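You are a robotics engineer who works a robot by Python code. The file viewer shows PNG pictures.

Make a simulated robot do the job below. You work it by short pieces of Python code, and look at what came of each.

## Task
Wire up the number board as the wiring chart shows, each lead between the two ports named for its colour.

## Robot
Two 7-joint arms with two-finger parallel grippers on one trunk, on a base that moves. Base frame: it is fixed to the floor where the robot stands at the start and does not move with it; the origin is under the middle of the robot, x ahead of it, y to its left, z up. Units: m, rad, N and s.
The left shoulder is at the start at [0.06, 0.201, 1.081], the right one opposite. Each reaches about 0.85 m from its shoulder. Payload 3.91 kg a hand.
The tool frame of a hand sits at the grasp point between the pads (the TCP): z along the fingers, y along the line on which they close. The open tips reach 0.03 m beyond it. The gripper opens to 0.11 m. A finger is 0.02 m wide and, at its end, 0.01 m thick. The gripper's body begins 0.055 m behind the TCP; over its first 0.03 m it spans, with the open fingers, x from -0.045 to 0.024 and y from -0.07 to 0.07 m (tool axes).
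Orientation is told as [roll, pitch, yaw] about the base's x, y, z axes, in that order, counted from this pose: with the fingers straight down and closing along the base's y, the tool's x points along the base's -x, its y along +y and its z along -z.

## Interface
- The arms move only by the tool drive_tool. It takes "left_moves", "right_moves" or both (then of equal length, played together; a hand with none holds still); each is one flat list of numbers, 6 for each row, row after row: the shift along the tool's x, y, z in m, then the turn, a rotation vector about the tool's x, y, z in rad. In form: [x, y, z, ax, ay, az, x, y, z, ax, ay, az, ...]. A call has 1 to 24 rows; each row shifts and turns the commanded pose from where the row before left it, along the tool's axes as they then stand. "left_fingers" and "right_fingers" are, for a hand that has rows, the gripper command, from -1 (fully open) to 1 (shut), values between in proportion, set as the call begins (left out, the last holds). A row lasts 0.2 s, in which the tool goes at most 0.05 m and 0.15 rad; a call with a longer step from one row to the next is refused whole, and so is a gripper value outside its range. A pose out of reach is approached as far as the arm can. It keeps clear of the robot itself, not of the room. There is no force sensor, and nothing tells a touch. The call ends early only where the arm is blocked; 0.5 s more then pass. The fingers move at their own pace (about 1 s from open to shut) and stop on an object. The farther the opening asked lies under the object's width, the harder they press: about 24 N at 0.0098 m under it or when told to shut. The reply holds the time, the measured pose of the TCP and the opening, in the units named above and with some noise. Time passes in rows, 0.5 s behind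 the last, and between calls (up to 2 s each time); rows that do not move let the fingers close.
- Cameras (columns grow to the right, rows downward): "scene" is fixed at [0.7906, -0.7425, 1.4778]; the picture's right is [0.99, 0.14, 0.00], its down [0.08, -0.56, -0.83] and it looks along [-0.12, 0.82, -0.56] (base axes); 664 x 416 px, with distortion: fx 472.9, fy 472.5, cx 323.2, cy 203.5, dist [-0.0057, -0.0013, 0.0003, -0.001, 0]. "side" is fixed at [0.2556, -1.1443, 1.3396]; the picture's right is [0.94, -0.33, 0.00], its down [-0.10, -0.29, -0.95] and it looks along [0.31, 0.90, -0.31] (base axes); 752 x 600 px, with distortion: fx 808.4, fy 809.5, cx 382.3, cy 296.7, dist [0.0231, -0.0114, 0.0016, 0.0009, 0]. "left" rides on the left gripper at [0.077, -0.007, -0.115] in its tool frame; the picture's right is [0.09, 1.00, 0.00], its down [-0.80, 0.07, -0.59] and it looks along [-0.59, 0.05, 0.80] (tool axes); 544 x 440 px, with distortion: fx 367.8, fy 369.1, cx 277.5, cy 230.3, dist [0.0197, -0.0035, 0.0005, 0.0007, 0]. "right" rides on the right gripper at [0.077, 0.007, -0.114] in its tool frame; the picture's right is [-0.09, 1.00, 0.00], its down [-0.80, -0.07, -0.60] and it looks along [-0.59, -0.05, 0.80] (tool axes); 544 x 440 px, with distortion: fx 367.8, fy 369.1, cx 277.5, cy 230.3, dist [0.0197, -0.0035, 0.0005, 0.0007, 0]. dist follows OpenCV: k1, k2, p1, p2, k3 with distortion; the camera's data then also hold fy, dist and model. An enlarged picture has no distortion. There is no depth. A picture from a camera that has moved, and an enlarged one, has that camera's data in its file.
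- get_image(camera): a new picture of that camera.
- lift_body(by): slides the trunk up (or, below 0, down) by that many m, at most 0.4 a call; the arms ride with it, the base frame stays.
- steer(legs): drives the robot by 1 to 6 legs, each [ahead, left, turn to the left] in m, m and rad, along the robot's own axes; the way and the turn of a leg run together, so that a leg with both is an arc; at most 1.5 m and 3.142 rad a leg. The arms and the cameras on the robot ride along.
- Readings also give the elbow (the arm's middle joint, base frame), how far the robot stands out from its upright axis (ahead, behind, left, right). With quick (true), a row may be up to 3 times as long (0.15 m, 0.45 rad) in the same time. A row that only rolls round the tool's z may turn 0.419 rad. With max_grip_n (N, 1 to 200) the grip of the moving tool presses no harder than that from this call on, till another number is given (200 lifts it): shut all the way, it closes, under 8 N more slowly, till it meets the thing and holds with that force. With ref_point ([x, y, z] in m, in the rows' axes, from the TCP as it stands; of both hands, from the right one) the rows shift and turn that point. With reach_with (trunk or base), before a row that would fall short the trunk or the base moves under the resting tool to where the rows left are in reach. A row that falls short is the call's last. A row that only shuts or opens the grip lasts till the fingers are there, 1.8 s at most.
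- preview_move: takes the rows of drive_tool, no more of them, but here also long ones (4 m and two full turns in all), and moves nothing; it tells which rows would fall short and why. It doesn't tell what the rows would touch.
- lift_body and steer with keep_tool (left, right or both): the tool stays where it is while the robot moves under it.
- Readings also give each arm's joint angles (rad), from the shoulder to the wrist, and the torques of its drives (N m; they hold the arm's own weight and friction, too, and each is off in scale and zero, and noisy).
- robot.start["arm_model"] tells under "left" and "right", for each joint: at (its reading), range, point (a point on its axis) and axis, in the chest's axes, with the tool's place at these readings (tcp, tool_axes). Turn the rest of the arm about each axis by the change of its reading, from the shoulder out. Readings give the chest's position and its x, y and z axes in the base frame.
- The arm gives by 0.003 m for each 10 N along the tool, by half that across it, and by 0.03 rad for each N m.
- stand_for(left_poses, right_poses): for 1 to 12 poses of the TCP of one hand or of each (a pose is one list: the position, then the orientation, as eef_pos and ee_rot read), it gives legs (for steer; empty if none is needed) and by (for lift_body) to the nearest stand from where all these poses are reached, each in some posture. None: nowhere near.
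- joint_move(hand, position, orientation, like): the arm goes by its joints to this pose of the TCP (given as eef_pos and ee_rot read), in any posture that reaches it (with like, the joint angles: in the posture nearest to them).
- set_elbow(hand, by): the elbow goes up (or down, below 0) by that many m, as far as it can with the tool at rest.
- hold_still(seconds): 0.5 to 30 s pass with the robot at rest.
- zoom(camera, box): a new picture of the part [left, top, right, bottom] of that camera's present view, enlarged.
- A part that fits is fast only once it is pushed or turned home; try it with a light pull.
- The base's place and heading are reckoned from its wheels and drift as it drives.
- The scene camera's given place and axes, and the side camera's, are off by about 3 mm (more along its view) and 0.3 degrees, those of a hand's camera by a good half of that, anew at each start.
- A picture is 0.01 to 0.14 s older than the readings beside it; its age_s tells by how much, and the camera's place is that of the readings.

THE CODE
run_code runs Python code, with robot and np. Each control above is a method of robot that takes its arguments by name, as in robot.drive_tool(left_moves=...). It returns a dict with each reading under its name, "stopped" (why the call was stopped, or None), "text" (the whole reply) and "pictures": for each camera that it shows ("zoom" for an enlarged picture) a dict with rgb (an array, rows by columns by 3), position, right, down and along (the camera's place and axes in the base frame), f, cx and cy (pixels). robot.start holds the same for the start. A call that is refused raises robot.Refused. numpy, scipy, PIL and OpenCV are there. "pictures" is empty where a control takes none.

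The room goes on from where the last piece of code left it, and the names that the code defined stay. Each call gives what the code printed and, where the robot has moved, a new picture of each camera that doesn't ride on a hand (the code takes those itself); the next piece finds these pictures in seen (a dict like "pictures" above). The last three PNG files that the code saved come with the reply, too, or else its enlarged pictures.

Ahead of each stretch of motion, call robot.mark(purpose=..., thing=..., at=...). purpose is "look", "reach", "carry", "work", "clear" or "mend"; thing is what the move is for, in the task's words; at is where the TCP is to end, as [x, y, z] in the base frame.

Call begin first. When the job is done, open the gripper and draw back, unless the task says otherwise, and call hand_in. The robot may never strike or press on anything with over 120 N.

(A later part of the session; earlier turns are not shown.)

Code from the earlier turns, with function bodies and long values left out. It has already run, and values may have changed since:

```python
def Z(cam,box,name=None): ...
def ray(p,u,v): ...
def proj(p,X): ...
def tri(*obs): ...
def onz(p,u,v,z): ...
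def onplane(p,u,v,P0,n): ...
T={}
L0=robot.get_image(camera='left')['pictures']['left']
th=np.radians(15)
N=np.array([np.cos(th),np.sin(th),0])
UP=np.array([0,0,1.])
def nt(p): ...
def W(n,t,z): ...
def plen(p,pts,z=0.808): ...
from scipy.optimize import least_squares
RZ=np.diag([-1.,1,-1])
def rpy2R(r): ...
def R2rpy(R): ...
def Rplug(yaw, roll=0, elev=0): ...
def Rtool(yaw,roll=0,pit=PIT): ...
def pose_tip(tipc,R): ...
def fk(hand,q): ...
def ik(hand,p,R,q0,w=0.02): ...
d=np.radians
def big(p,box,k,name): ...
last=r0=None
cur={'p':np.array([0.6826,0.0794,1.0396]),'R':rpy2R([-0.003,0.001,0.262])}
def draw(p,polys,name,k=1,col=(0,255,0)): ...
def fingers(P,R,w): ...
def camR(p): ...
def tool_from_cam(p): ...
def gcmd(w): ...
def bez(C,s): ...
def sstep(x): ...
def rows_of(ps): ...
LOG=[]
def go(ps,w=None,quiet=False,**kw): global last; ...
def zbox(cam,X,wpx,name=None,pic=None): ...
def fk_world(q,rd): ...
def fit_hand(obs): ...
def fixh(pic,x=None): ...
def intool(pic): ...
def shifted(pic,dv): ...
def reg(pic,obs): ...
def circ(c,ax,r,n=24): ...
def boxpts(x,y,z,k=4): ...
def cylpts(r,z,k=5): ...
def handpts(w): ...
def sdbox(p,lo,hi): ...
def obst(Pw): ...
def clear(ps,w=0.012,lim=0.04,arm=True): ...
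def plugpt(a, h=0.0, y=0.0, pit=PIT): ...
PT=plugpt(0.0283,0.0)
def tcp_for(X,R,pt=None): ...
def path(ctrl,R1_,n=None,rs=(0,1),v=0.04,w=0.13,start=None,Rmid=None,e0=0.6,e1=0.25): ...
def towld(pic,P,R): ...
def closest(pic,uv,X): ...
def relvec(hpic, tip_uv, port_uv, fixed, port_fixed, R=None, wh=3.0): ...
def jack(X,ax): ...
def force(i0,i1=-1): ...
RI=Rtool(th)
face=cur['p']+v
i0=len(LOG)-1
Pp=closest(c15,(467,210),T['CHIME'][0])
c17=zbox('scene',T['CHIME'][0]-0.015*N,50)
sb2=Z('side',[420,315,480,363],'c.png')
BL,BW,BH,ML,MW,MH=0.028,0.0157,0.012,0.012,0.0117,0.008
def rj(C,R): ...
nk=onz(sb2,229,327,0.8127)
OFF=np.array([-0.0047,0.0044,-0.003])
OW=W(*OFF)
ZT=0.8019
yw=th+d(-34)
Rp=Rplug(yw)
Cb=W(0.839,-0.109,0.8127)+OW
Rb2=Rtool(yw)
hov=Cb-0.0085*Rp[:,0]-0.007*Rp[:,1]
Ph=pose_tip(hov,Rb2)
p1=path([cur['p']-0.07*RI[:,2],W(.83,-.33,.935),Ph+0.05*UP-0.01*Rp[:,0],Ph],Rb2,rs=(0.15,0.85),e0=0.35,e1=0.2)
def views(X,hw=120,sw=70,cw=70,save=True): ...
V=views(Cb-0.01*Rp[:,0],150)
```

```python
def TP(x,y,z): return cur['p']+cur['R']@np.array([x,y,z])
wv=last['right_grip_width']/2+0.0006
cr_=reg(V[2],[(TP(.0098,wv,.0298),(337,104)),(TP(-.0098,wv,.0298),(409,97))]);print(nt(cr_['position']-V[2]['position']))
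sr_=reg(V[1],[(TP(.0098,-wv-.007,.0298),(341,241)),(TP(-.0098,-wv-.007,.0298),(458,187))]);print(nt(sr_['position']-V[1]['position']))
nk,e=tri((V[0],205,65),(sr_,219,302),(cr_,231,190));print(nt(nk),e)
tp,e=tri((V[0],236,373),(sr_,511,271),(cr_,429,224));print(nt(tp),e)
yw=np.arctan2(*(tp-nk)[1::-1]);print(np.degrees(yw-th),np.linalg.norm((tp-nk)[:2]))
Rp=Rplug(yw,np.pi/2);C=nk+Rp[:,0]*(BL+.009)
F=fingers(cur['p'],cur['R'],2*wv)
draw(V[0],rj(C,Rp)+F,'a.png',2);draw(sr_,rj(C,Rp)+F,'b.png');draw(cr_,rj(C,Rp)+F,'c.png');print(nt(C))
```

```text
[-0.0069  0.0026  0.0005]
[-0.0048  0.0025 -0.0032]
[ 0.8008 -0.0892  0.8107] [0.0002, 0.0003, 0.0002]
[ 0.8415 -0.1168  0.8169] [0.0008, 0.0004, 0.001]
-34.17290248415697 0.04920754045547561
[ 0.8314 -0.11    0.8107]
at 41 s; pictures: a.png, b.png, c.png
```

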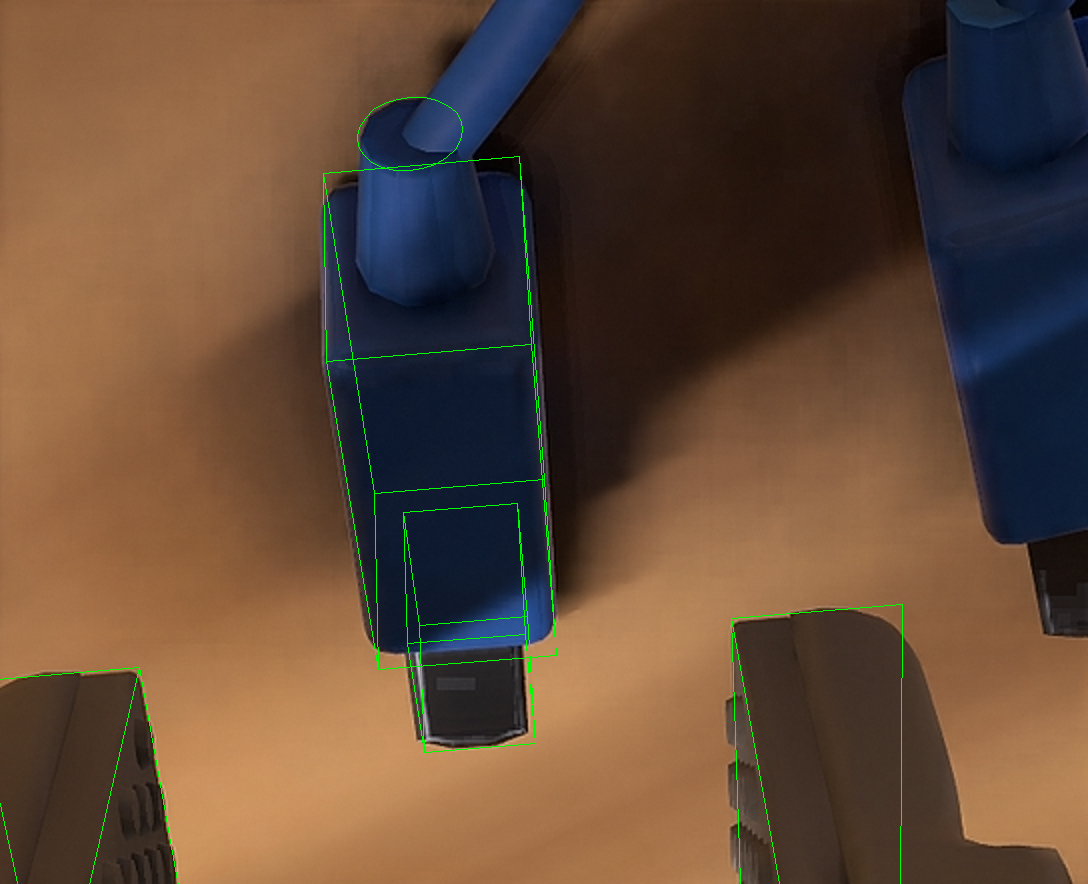

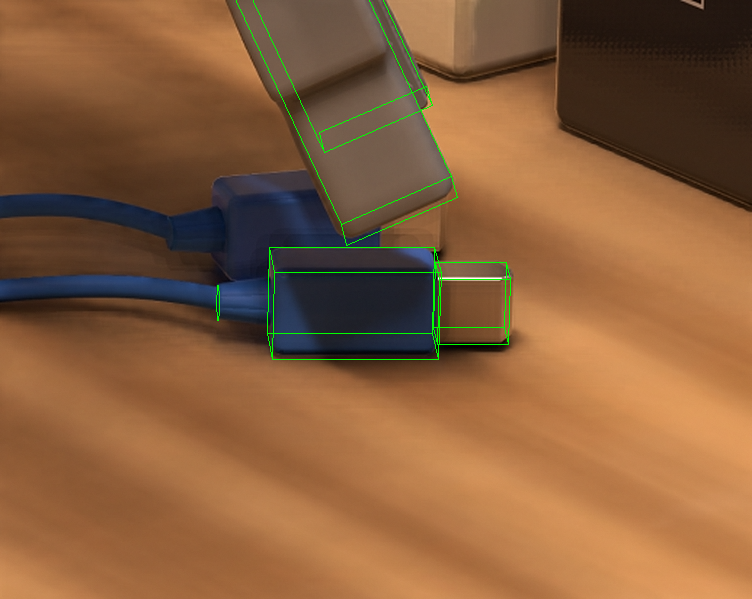

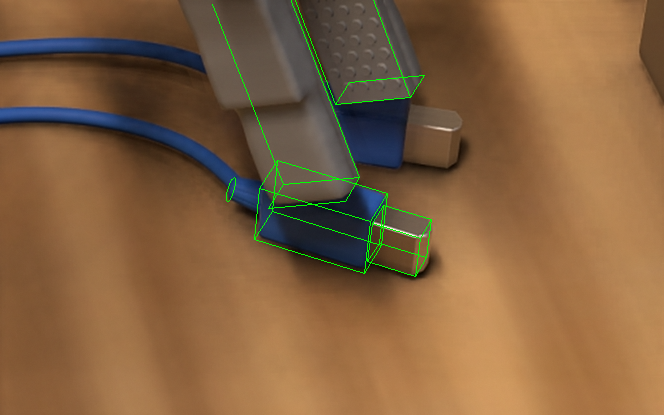

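```python
BW,BH=0.015,0.0125
def tip_path(C,yw,side=+1,w=0.034,back=0.008,R=None):
    # side=+1: left finger rolls the plug to its right
    Rp=Rplug(yw);R=Rtool(yw) if R is None else R;zt=C[2]-BW/2;out=[]
    for s,h in [(-16,10),(-15.5,9),(-12,11.2),(-8,14.3),(-3.5,16.3),(1.5,17),(6,17)]:
        yf=-(s*1e-3+BH/2);X=C-back*Rp[:,0]+side*(yf-w/2)*Rp[:,1];X[2]=zt+h*1e-3+0.0042
        out.append((pose_tip(X,R),R))
    return out
tpth=tip_path(C,yw)
ps=path([tpth[0][0]+0.012*UP,tpth[0][0]],tpth[0][1],n=3)+tpth[1:]
clear(ps,w=0.034)
robot.mark(purpose='work',thing='blue lead, roll the plug onto its wide side',at=list(ps[-1][0]))
h19=go(ps)
V=views(C-0.01*Rplug(yw)[:,0]-0.012*Rplug(yw)[:,1],150)
```

```text
{('finger', 'table'): (0.0102, 3)} q end [-0.34  1.03 -0.05  1.59 -1.16  0.69  1.84]
t 43.5 tip(ntz) [ 0.8087 -0.1303  0.8229] err mm [ 0.2  -0.56 -1.6 ] rot err mrad [-3.9 -1.3  3.5] read-cam [ 0.2 -1.  -0.6] w 0.0339
   q [-0.351, 1.037, -0.068, 1.593, -1.164, 0.674, 1.85] tau [-5.52, -15.02, 2.2, -4.59, -0.37, 0.29, -0.24] elbow [ 0.574 -0.2    1.277] chest z 1.0831
at 43 s; pictures: scene, side, a.png, b.png, c.png
```

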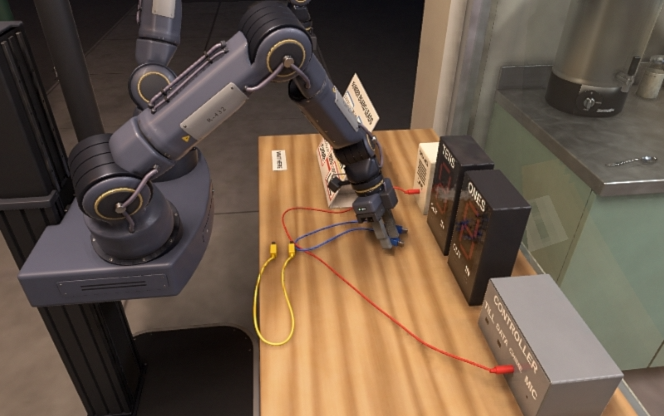

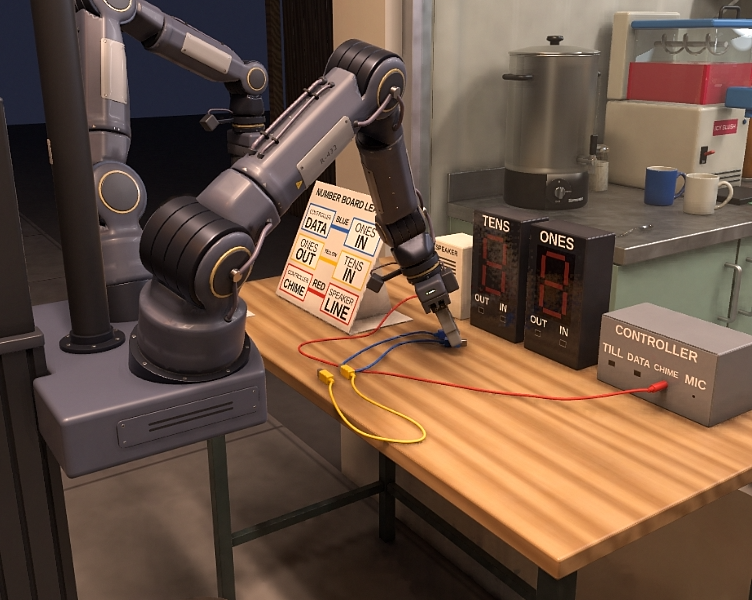

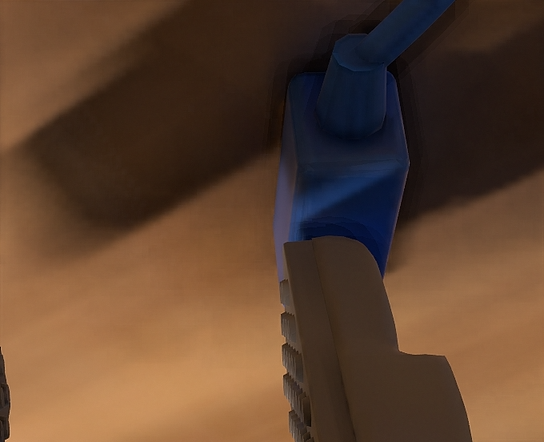

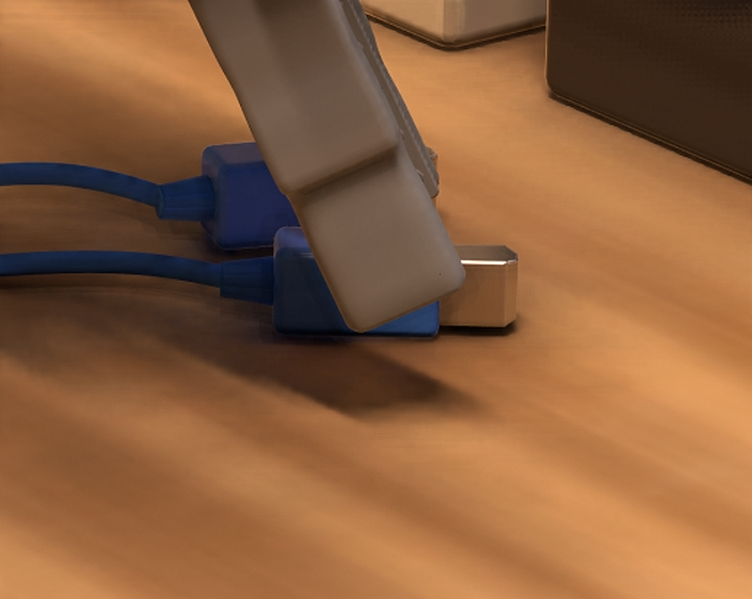

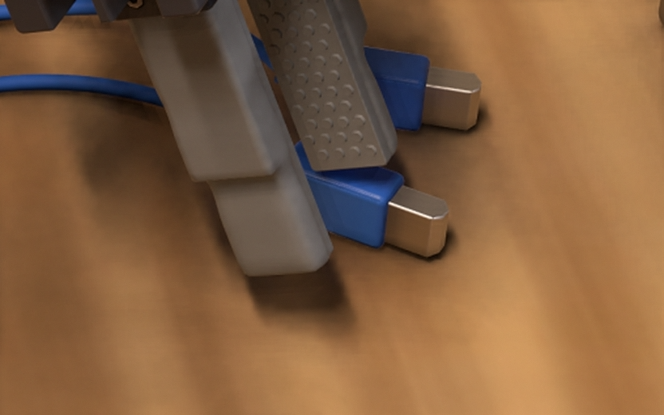

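```python
wv=last['right_grip_width']/2+0.0006
cr2=reg(V[2],[(TP(.0098,wv,.0298),(314,170)),(TP(-.0098,wv,.0298),(386,165))]);print(nt(cr2['position']-V[2]['position']))
sr2=reg(V[1],[(TP(.0098,-wv-.007,.0298),(353,335)),(TP(-.0098,-wv-.007,.0298),(470,281))]);print(nt(sr2['position']-V[1]['position']))
nk2,e=tri((V[0],356,52),(sr2,221,280));print(nt(nk2),e,nt(nk))
tp2,e=tri((sr2,515,255),(cr2,446,208));print(nt(tp2),e,nt(tp))
print('fixed only',nt(tri((V[1],515,255),(V[2],446,208))[0]),nt(tri((shifted(sr_,V[1]['position']-sr_['position']),511,271),(shifted(cr_,V[2]['position']-cr_['position']),429,224))[0]))
F=fingers(cur['p'],cur['R'],2*wv);Rp=Rplug(yw,np.pi/2)
draw(V[0],rj(C,Rp)+F,'a.png',1);draw(sr2,rj(C,Rp)+F,'b.png');draw(cr2,rj(C,Rp)+F,'c.png')
```

```text
[-0.0067  0.0026  0.0006]
[-0.0054  0.0027 -0.0035]
[ 0.8005 -0.0925  0.8101] [0.0001, 0.0001] [ 0.8008 -0.0892  0.8107]
[ 0.8409 -0.121   0.8149] [0.0001, 0.0001] [ 0.8415 -0.1168  0.8169]
fixed only [ 0.8457 -0.1261  0.8181] [ 0.8483 -0.1187  0.8183]
at 43 s; pictures: a.png, b.png, c.png
```

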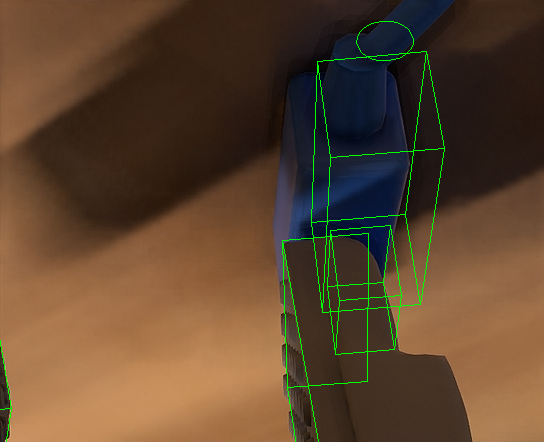

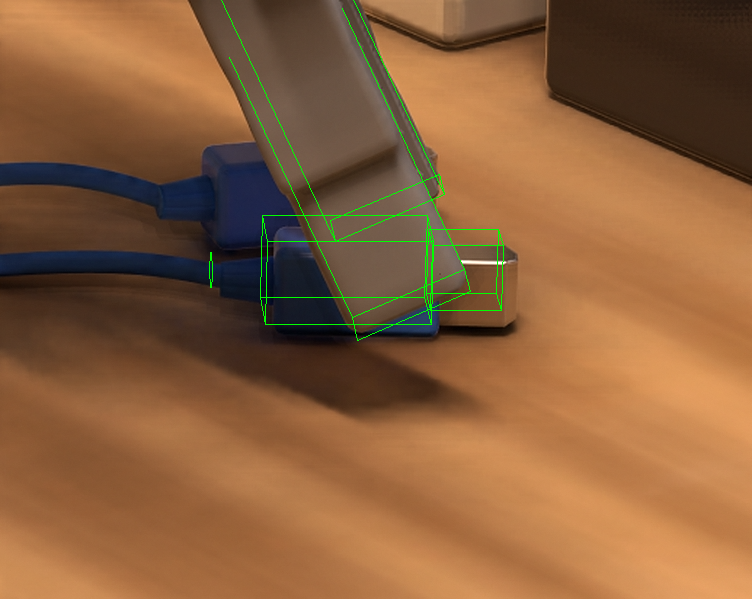

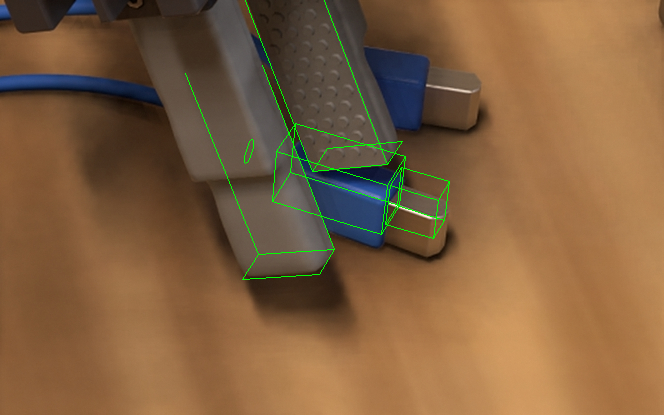

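```python
yw=th+d(-35.2);Rp=Rplug(yw);C=nk2+Rp[:,0]*(BL+.009);C[2]=0.8104;Rb2=Rtool(yw)
def edge_pose(C,yw,s,h,w,back=0.019,side=+1):
    # inner lowest corner of the pulling finger: s to the side of the pivot edge, h above the table, 'back' behind the body's front
    Rp=Rplug(yw);R=Rtool(yw);zt=C[2]-BW/2
    yf=-(s+BH/2);X=C-(back-0.009)*Rp[:,0]+side*(yf+w/2)*Rp[:,1];X[2]=zt+h+0.0042
    return pose_tip(X,R),R
Ph,_=edge_pose(C,yw,-0.0035,0.0185,0.022)
robot.mark(purpose='mend',thing='blue lead, roll the plug onto its wide side',at=list(Ph))
ps=path([cur['p']+0.004*UP+0.005*Rp[:,1],Ph+0.004*UP,Ph],Rb2,n=4)
h20=go(ps,w=0.022)
V=views(C-0.015*Rp[:,0],100,55,60)
```

```text
t 44.8 tip(ntz) [ 0.8273 -0.1022  0.8246] err mm [-0.03 -0.74 -1.04] rot err mrad [-5.3  1.6  2.8] read-cam [ 0.7 -0.8 -0.5] w 0.0218
   q [-0.368, 1.103, -0.03, 1.459, -1.094, 0.756, 1.799] tau [-5.29, -17.48, 2.55, -4.66, -0.38, 0.26, -0.27] elbow [ 0.582 -0.183  1.259] chest z 1.0831
at 45 s; pictures: scene, side, a.png, b.png, c.png
```

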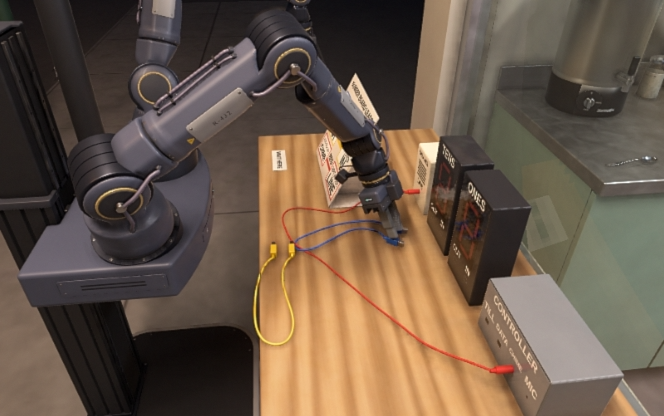

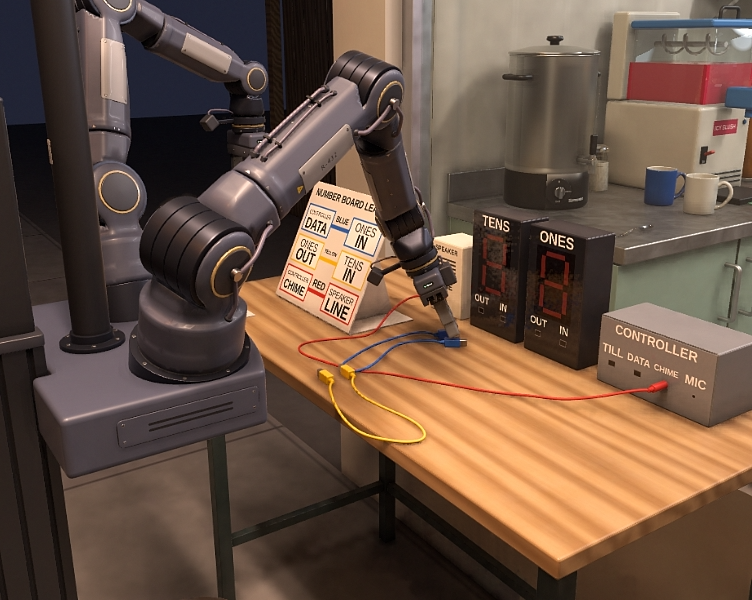

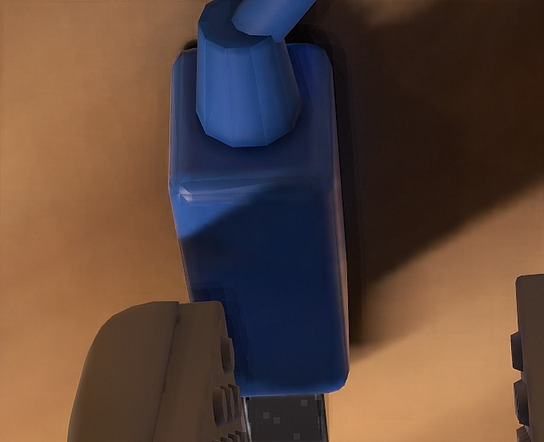

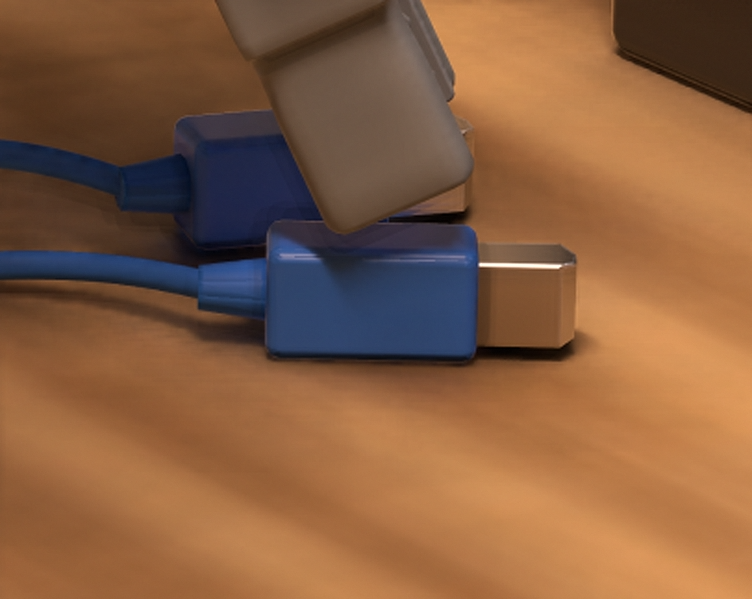

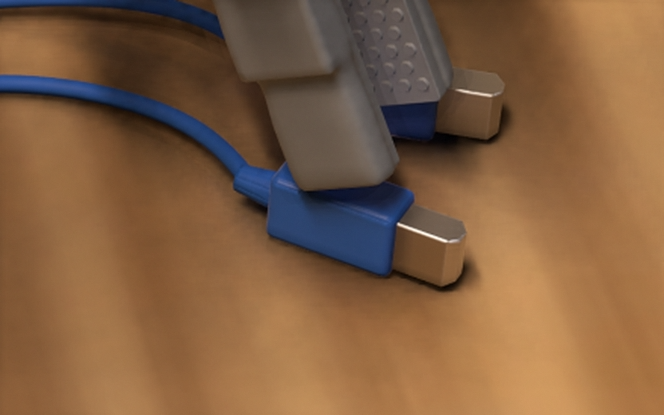

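```python
def roll_path(C,yw,w,e=0.0038,press=0.0015,end=57,side=+1,back=0.019):
    r=np.hypot(BW,e)-press;p0=-np.degrees(np.arctan2(e,BW))
    out=[edge_pose(C,yw,-e,BW+0.0005,w,back,side),edge_pose(C,yw,-e,BW-press,w,back,side)]
    for psi in np.linspace(p0,end,7)[1:]:
        out.append(edge_pose(C,yw,r*np.sin(d(psi)),r*np.cos(d(psi)),w,back,side))
    return out
ps=roll_path(C,yw,0.022);i0=len(LOG)-1
robot.mark(purpose='work',thing='blue lead, roll the plug onto its wide side',at=list(ps[-1][0]))
h21=go(ps);print(force(i0))
V=views(C-0.015*Rp[:,0]-0.01*Rp[:,1],110,55,60)
```

```text
t 46.9 tip(ntz) [ 0.8185 -0.115   0.8133] err mm [-0.06 -1.1  -1.43] rot err mrad [-4.8 -0.1  2.7] read-cam [ 0.7 -0.5 -0.4] w 0.0218
   q [-0.367, 1.096, -0.061, 1.513, -1.126, 0.703, 1.841] tau [-5.02, -16.1, 2.68, -4.86, -0.29, 0.3, -0.27] elbow [ 0.583 -0.186  1.262] chest z 1.0831
[ 0.3 -0.2 -1.1]
at 47 s; pictures: scene, side, a.png, b.png, c.png
```

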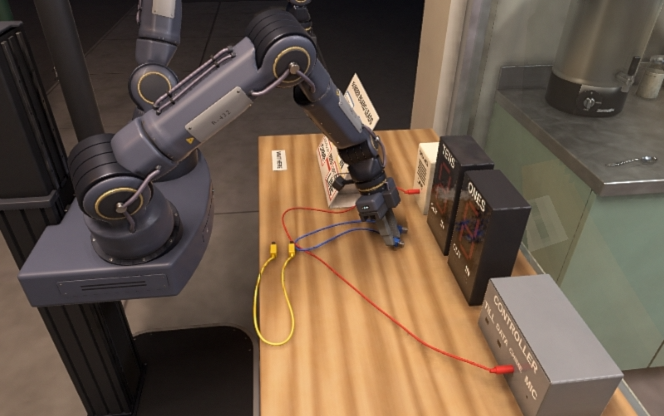

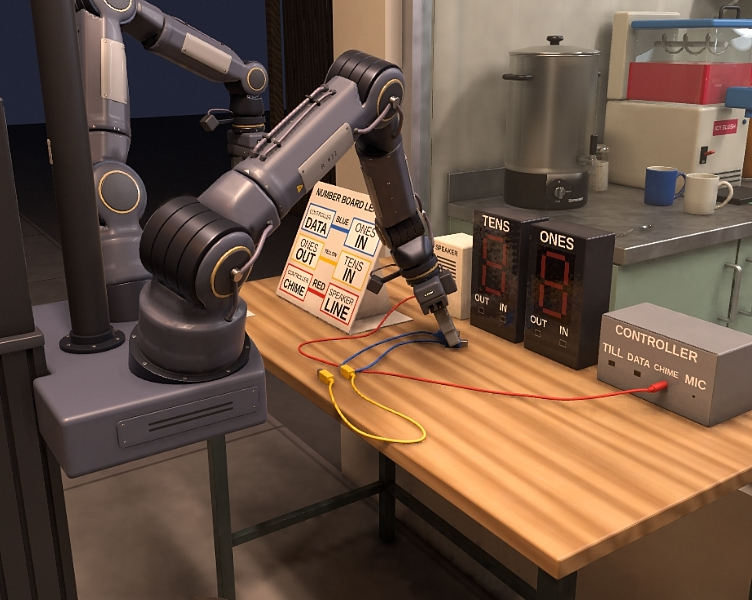

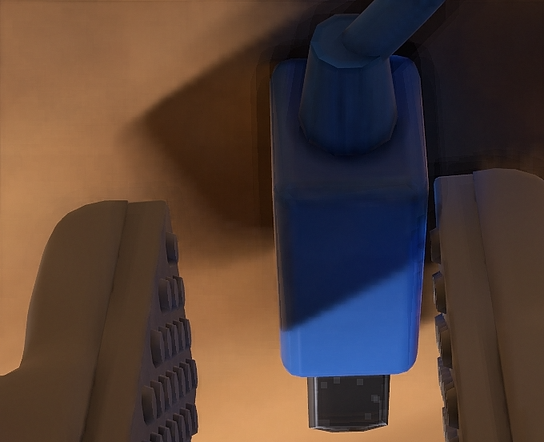

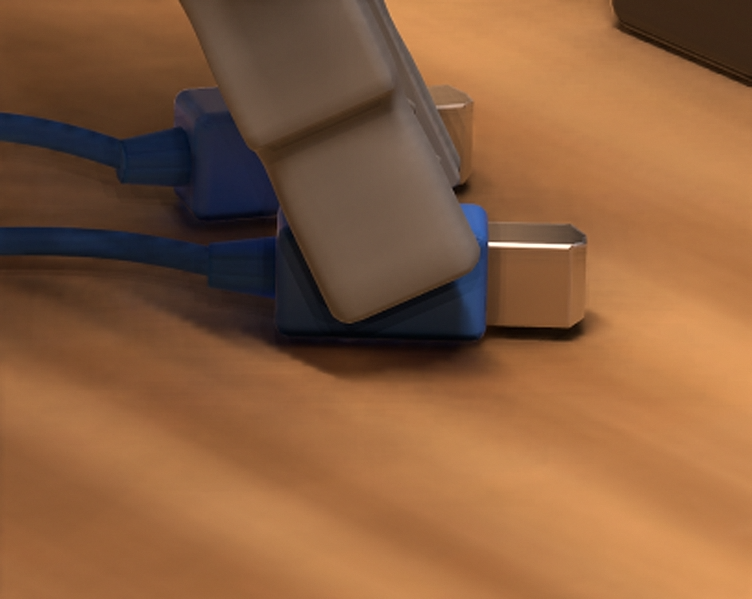

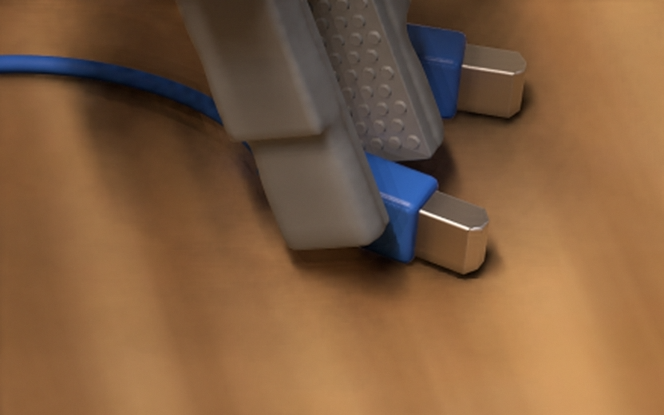

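```python
wv=last['right_grip_width']/2+0.0006
sr2=reg(V[1],[(TP(.0098,-wv-.007,.0298),(338,327)),(TP(-.0098,-wv-.007,.0298),(485,262))]);print(nt(sr2['position']-V[1]['position']))
nk3,e=tri((V[0],345,40),(sr2,208,265));print(nt(nk3),e)
tp3,e=tri((V[0],350,431),(sr2,584,233));print(nt(tp3),e)
yw3=np.arctan2(*(tp3-nk3)[1::-1]);print(np.degrees(yw3-th))
Rq=Rplug(yw3,np.pi/2);C3=nk3+Rq[:,0]*(BL+.009);print(nt(C3),'finger corner',nt(TP(.01,0,.03)))
F=fingers(cur['p'],cur['R'],2*wv)
draw(V[0],rj(C3,Rq)+F,'a.png',2);draw(sr2,rj(C3,Rq)+F,'b.png')
x=Z('scene',[270,180,430,280],'c.png')
```

```text
[-0.0049  0.0022 -0.0038]
[ 0.8008 -0.095   0.8098] [0.0, 0.0]
[ 0.8392 -0.126   0.8155] [0.0004, 0.0004]
-38.891665963190675
[ 0.8296 -0.1182  0.8098] finger corner [ 0.8112 -0.1086  0.8105]
at 47 s; pictures: a.png, b.png, c.png
```

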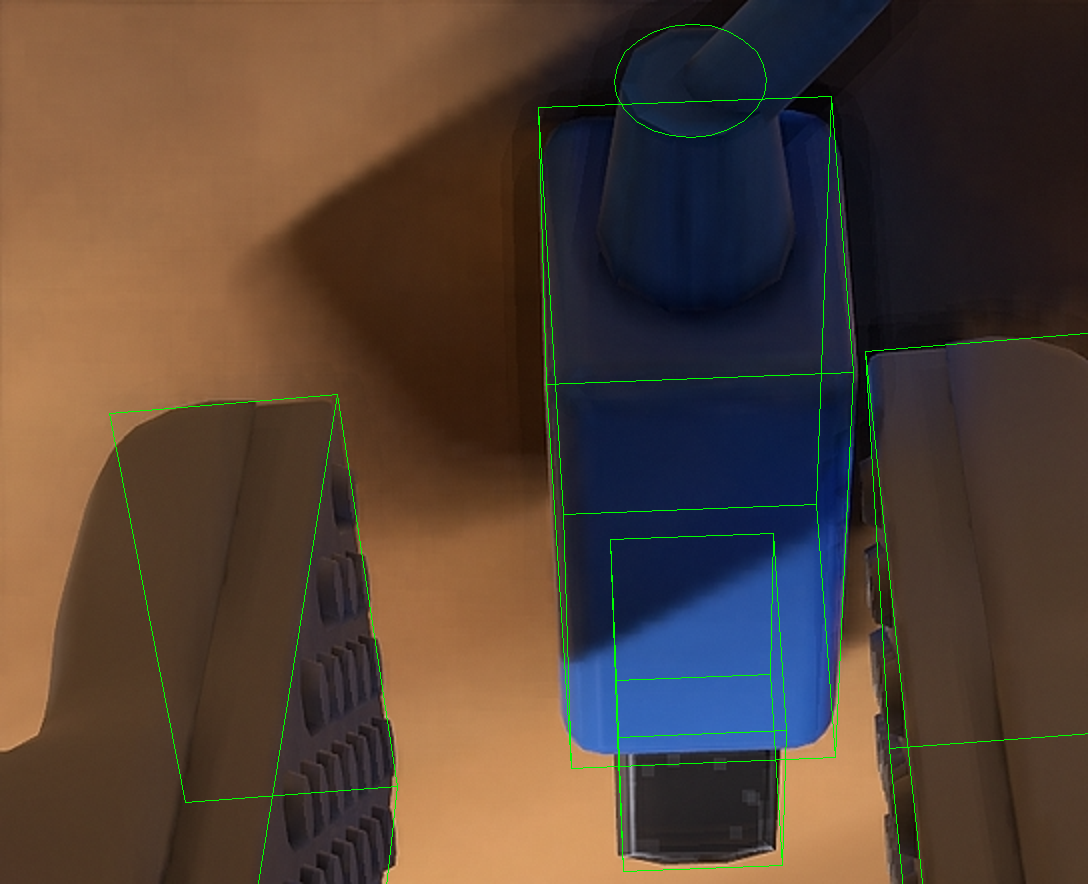

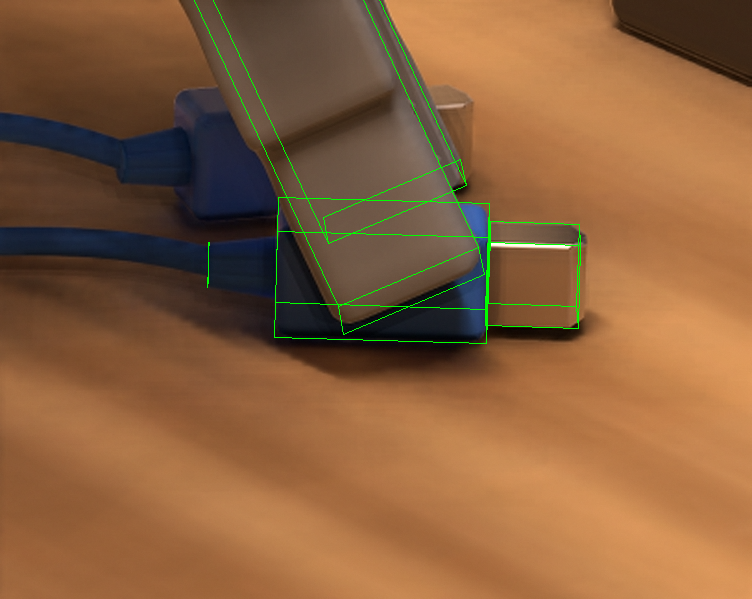

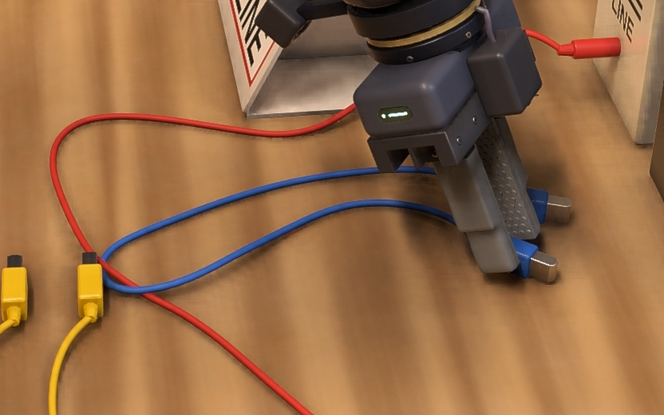

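```python
C=C3.copy();yw=yw3;Rp=Rplug(yw)
def arc(C,yw,w,psis,e=0.0042,press=0.002,side=+1,back=0.019):
    r=np.hypot(BW,e)-press
    return [edge_pose(C,yw,r*np.sin(d(p)),r*np.cos(d(p)),w,back,side) for p in psis]
w=0.022;e=0.0042
ps=[edge_pose(C,yw,0.006,0.015,w),edge_pose(C,yw,0.002,0.0195,w),edge_pose(C,yw,-e,0.0185,w),edge_pose(C,yw,-e,BW,w),edge_pose(C,yw,-e,BW-0.002,w)]+arc(C,yw,w,[-4,8,20])
robot.mark(purpose='mend',thing='blue lead, roll the plug onto its wide side',at=list(ps[-1][0]))
i0=len(LOG)-1
h22=go(ps);print(force(i0))
V=views(C-0.015*Rp[:,0]-0.005*Rp[:,1],110,55,60)
```

```text
t 48.8 tip(ntz) [ 0.8229 -0.1134  0.8207] err mm [ 1.04 -1.18  1.41] rot err mrad [-9.4  0.4 -6.8] read-cam [-1.  -0.1 -2.4] w 0.0219
   q [-0.363, 1.103, -0.037, 1.47, -1.094, 0.773, 1.864] tau [-5.32, -14.51, 3.45, -3.56, 0.12, -0.33, -0.22] elbow [ 0.587 -0.185  1.259] chest z 1.0827
[-0.2  2.  -4.1]
at 49 s; pictures: scene, side, a.png, b.png, c.png
```

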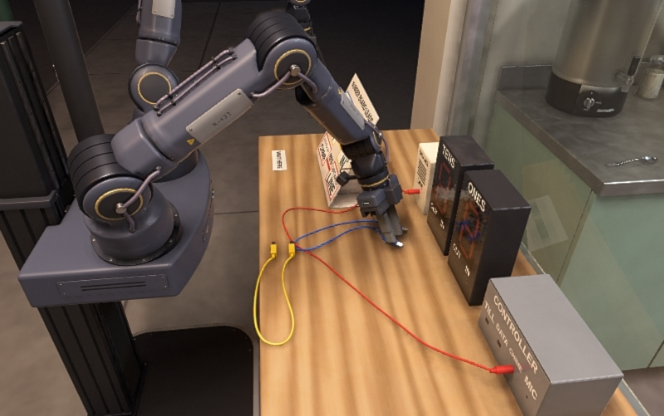

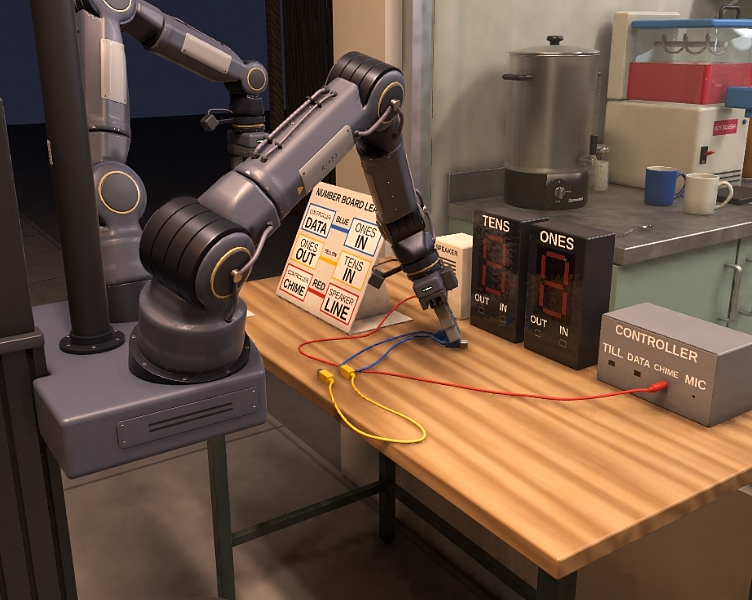

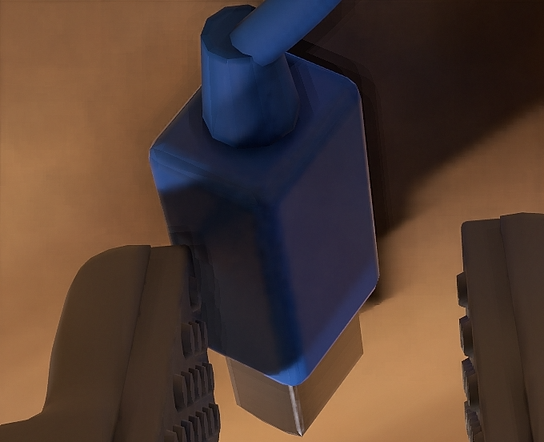

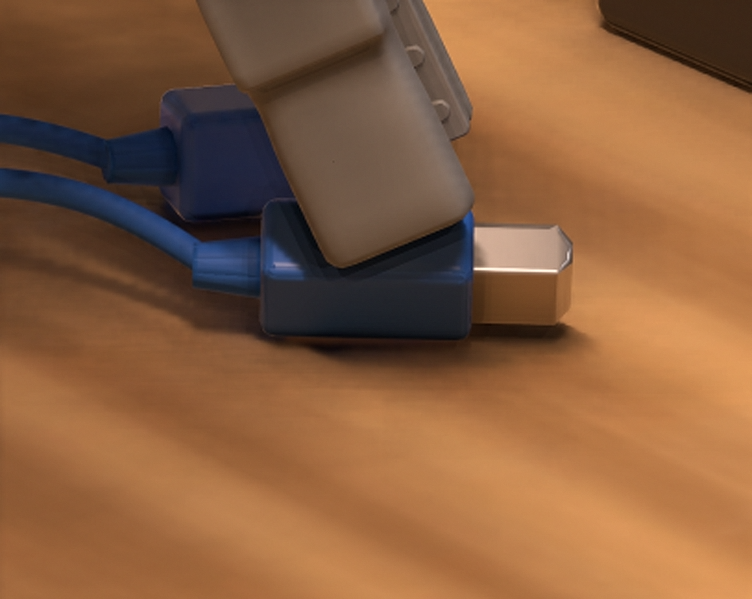

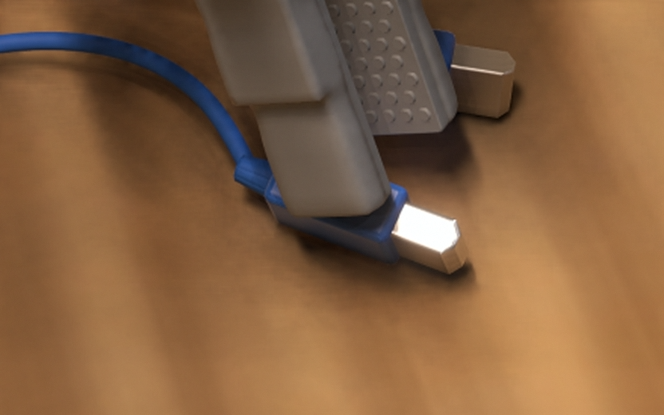

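```python
def fitplug(obs,C0,yw0,ro0,el0=0):
    def f(x):
        R=Rplug(x[3],x[4],x[5]);r=[]
        for pic,b,uv in obs:
            X=x[:3]+R@(np.array(b)*1e-3);o,dd=ray(pic,*uv);vv=X-o;r+=list((vv-dd*(vv@dd))*1e3)
        return np.r_[r,(x[5]-el0)*3]
    s=least_squares(f,np.r_[C0,yw0,ro0,el0]);x=s.x
    print('C',nt(x[:3]),'yaw',np.degrees(x[3]-th).round(1),'roll',np.degrees(x[4]).round(1),'elev',np.degrees(x[5]).round(1),'res',np.linalg.norm(s.fun[:-1].reshape(-1,3),axis=1).round(2))
    return x[:3],x[3],x[4],x[5]
# body coordinates: y along the long side (15), z along the short side (12.5); upright = roll -90 (y down)... use roll +90 upright: y up, z to the right
wv=last['right_grip_width']/2+0.0006
sr2=reg(V[1],[(TP(.0098,-wv-.007,.0298),(334,272)),(TP(-.0098,-wv-.007,.0298),(480,208))])
obs=[(V[0],(-37,0,0),(231,32)),(sr2,(-37,0,0),(193,264)),(V[0],(-27.6,7.1,5.9),(150,152)),(V[0],(-27.6,-7.1,-5.9),(360,92)),(V[0],(-.4,7.1,-5.9),(294,385)),(V[0],(-.4,-7.1,-5.9),(378,285)),(V[0],(10.8,5.6,-3.9),(300,434)),(V[0],(10.8,-5.6,-3.9),(363,355)),(V[0],(10.8,5.6,3.9),(238,403)),(sr2,(10.8,5.6,3.9),(558,269))]
Cq,yq,rq,eq=fitplug(obs,C,yw,np.pi/2+d(38))
Rq=Rplug(yq,rq,eq);print('finger corner in plug coords mm',(Rq.T@(TP(.01,-last['right_grip_width']/2,.03)-Cq)*1e3).round(1))
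F=fingers(cur['p'],cur['R'],2*wv)
draw(V[0],rj(Cq,Rq)+F,'a.png',2);x=Z('side',[330,300,480,420],'b.png')
```

```text
C [ 0.8256 -0.1215  0.8101] yaw -38.8 roll 124.8 elev -0.2 res [0.35 0.24 0.52 0.64 0.77 0.12 0.33 0.17 0.16 0.77]
finger corner in plug coords mm [-18.    7.3   2. ]
at 49 s; pictures: a.png, b.png
```

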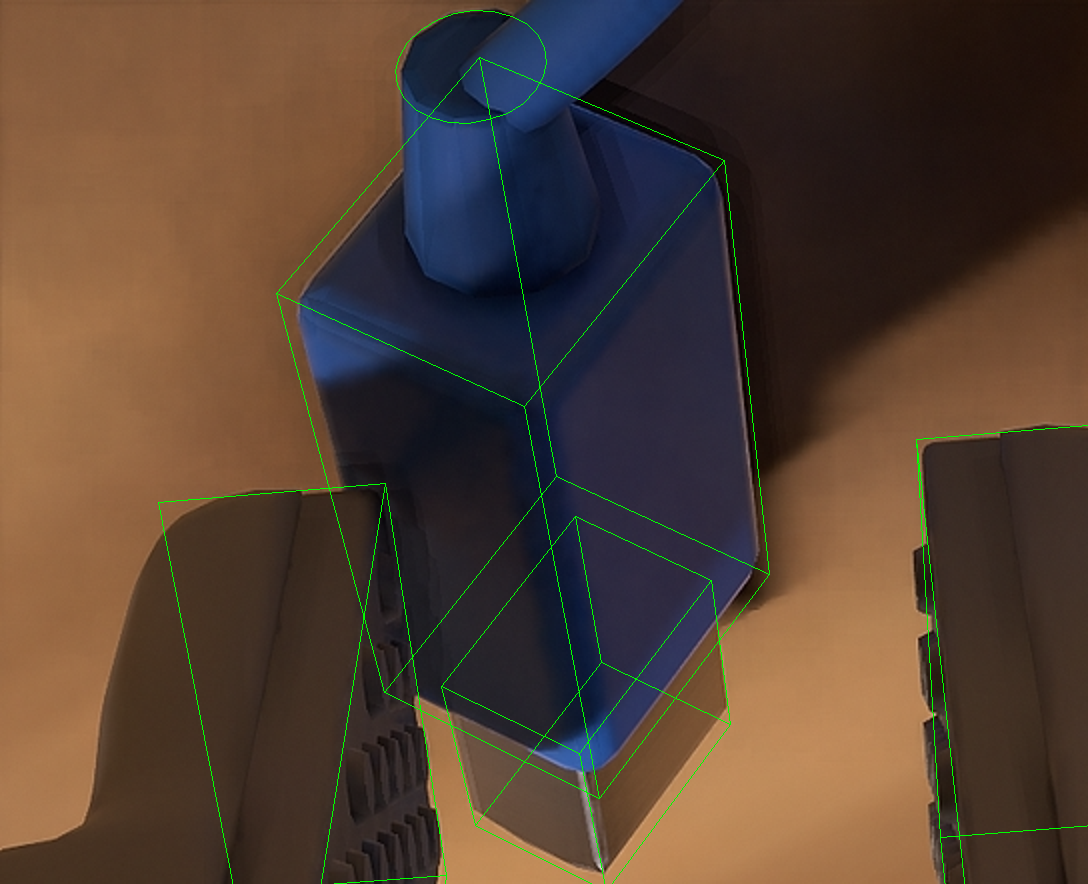

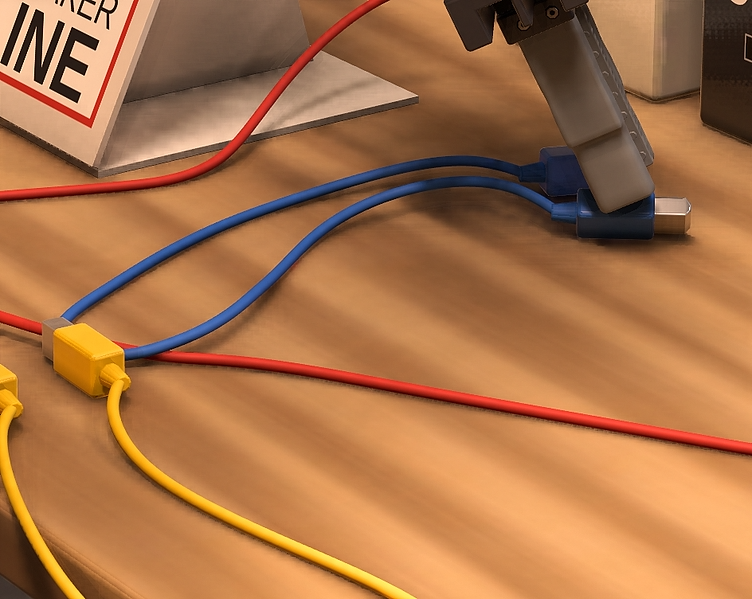

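```python
ps=arc(C,yw,w,[32,44],press=0.0018)
robot.mark(purpose='work',thing='blue lead, roll the plug onto its wide side',at=list(ps[-1][0]))
h23=go(ps);print(force(i0))
V=views(C-0.015*Rp[:,0]-0.008*Rp[:,1],110,55,60)
```

```text
t 49.6 tip(ntz) [ 0.8192 -0.1163  0.8141] err mm [ 0.51 -0.34 -2.31] rot err mrad [-6.1  2.7 -5. ] read-cam [ 0.8 -0.4 -0.3] w 0.0216
   q [-0.36, 1.105, -0.045, 1.485, -1.103, 0.754, 1.876] tau [-5.14, -17.12, 2.33, -4.45, -0.37, 0.35, -0.27] elbow [ 0.585 -0.187  1.26 ] chest z 1.0825
[-0.4 -0.2  0.6]
at 50 s; pictures: scene, side, a.png, b.png, c.png
```

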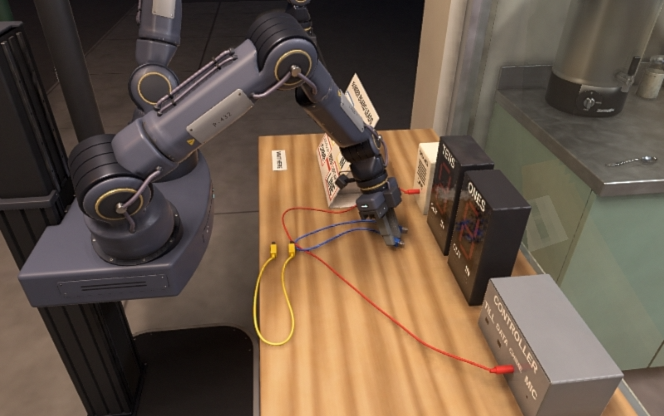

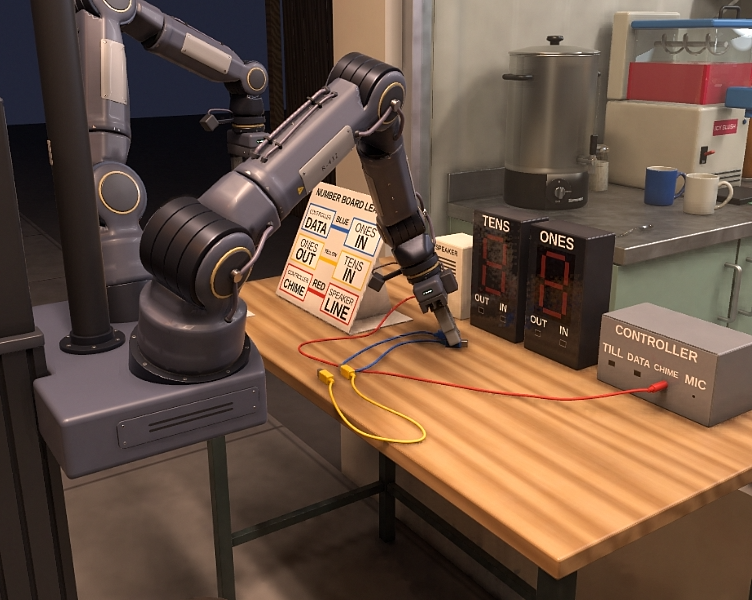

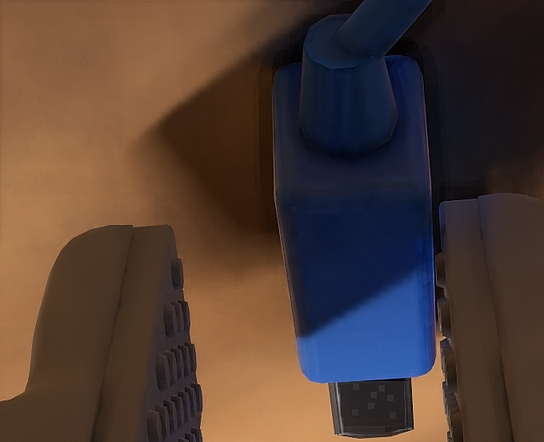

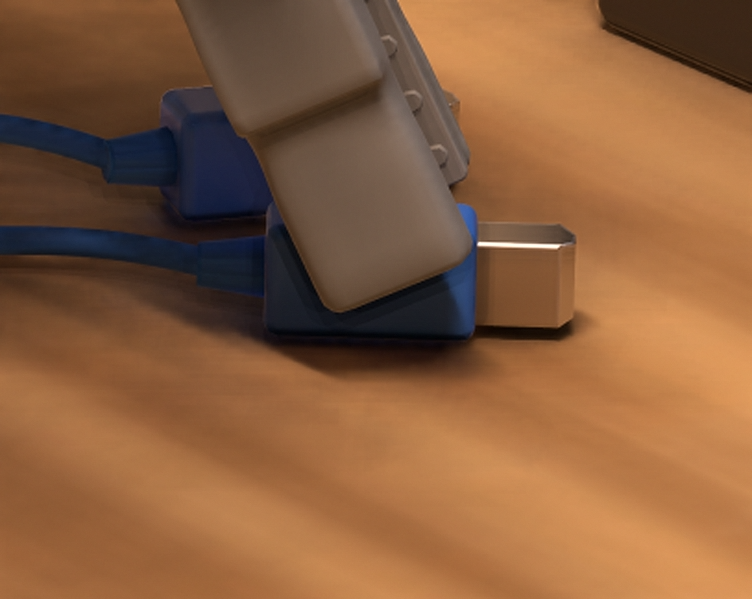

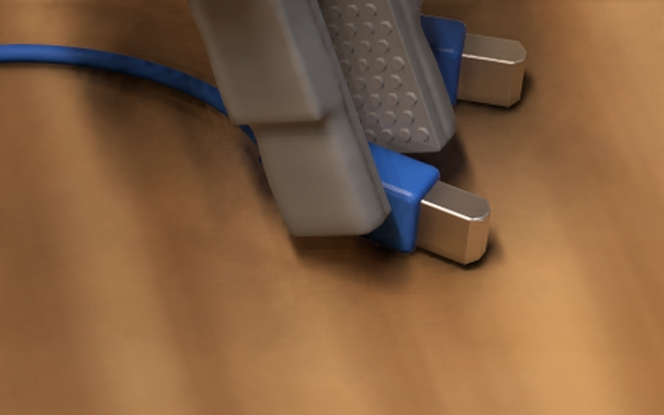

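```python
wv=last['right_grip_width']/2+0.0006
sr2=reg(V[1],[(TP(.0098,-wv-.007,.0298),(330,316)),(TP(-.0098,-wv-.007,.0298),(477,253))])
nk3,e=tri((V[0],335,40),(sr2,197,264));tp3,e=tri((V[0],374,438),(sr2,572,233))
yw=np.arctan2(*(tp3-nk3)[1::-1]);Rp=Rplug(yw);C=nk3+Rp[:,0]*(BL+.009);print(nt(nk3),nt(tp3),np.degrees(yw-th),nt(C))
Lp=robot.get_image(camera='left')['pictures']['left']
MRL=RZ.T@camR(L0);MpL=np.array([0.077,-0.007,-0.115])
def toolL(p):
    R=camR(p)@MRL.T;return np.array(p['position'])-R@MpL,R
print(toolL(L0)[0],toolL(Lp)[0],R2rpy(toolL(Lp)[1]),last['left_eef_pos'],last['left_ee_rot'])
curL={'p':np.array([0.5377,0.4989,1.0522]),'R':rpy2R([-0.001,0.001,0.263])}
def RLeft(yaw,state):
    # left hand facing a plug that points along yaw; state 0: camera toward the plug's left, state 1: camera up
    Rq=Rplug(yaw);z=-Rq[:,0];x=Rq[:,1] if state==0 else UP
    return np.array([x,np.cross(z,x),z]).T
A=np.array(last['chest axes']).T;B=np.array(last['chest position'])
for M,ym in [(W(.65,-.20,.925),90),(W(.65,-.22,.925),80),(W(.58,-.03,.95),90),(W(.60,-.07,.93),90)]:
    q=np.array(last['left_joint angles'])
    for st in (0,1):
        R=RLeft(th+d(ym),st);P=M+0.003*(-R[:,2])-0.03*R[:,2]
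        q,e=ik('left',A.T@(P-B),A.T@R,q);pts=fk('left',q)[2]
        print(nt(M),ym,st,q.round(2),round(e,3),'elbow',nt(A@pts[3]+B).round(2),'wrist',nt(A@pts[5]+B).round(2))
    Rr=Rtool(th+d(ym));q,e=ik('right',A.T@(tcp_for(M,Rr,plugpt(0.014))-B),A.T@Rr,np.array(last['right_joint angles']));print('   right',q.round(2),round(e,3))
```

```text
[ 0.8003 -0.0956  0.8101] [ 0.8385 -0.1266  0.8159] -39.055004440393304 [ 0.829  -0.1189  0.8101]
[0.4066 0.3733 1.0525] [0.5379 0.4987 1.052 ] [0.     0.0029 0.2618] [0.5385, 0.4987, 1.0526] [-0.002, 0.002, 0.263]
[ 0.65  -0.2    0.925] 90 0 [ 0.64  1.74  1.06  1.8  -0.01  0.29 -0.41] 0.001 elbow [0.57 0.34 0.96] wrist [0.65 0.04 0.93]
[ 0.65  -0.2    0.925] 90 1 [0.54 1.59 0.91 1.8  0.67 0.35 0.58] 0.0 elbow [0.59 0.33 1.01] wrist [0.65 0.04 0.92]
   right [-0.26  0.47 -0.52  1.96 -2.71 -0.83  1.05] 0.0
[ 0.65  -0.22   0.925] 80 0 [ 0.45  1.63  0.95  1.62  0.27  0.54 -0.57] 0.001 elbow [0.61 0.3  1.01] wrist [0.69 0.01 0.93]
[ 0.65  -0.22   0.925] 80 1 [0.31 1.47 0.72 1.62 0.78 0.66 0.64] 0.0 elbow [0.62 0.28 1.08] wrist [0.69 0.01 0.93]
   right [-0.24  0.42 -0.56  2.02 -2.68 -0.76  1.12] 0.001
[ 0.58 -0.03  0.95] 90 0 [ 1.09  1.32  0.93  2.15  0.29  0.57 -0.71] 0.001 elbow [0.45 0.47 1.06] wrist [0.58 0.21 0.95]
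[ 0.58 -0.03  0.95] 90 1 [0.89 1.12 0.68 2.15 0.78 0.72 0.43] 0.0 elbow [0.49 0.44 1.14] wrist [0.58 0.21 0.95]
   right [ 0.58  0.89  1.29  2.17 -1.06  0.93 -0.24] 0.001
[ 0.6  -0.07  0.93] 90 0 [ 1.    1.49  0.95  2.06  0.15  0.47 -0.61] 0.001 elbow [0.48 0.45 1.01] wrist [0.6  0.17 0.93]
[ 0.6  -0.07  0.93] 90 1 [0.83 1.29 0.74 2.06 0.73 0.59 0.47] 0.0 elbow [0.52 0.43 1.09] wrist [0.6  0.17 0.93]
   right [ 0.73  0.91  1.27  2.15 -1.06  0.93 -0.4 ] 0.001
at 50 s; pictures: none, as the robot has not moved
```

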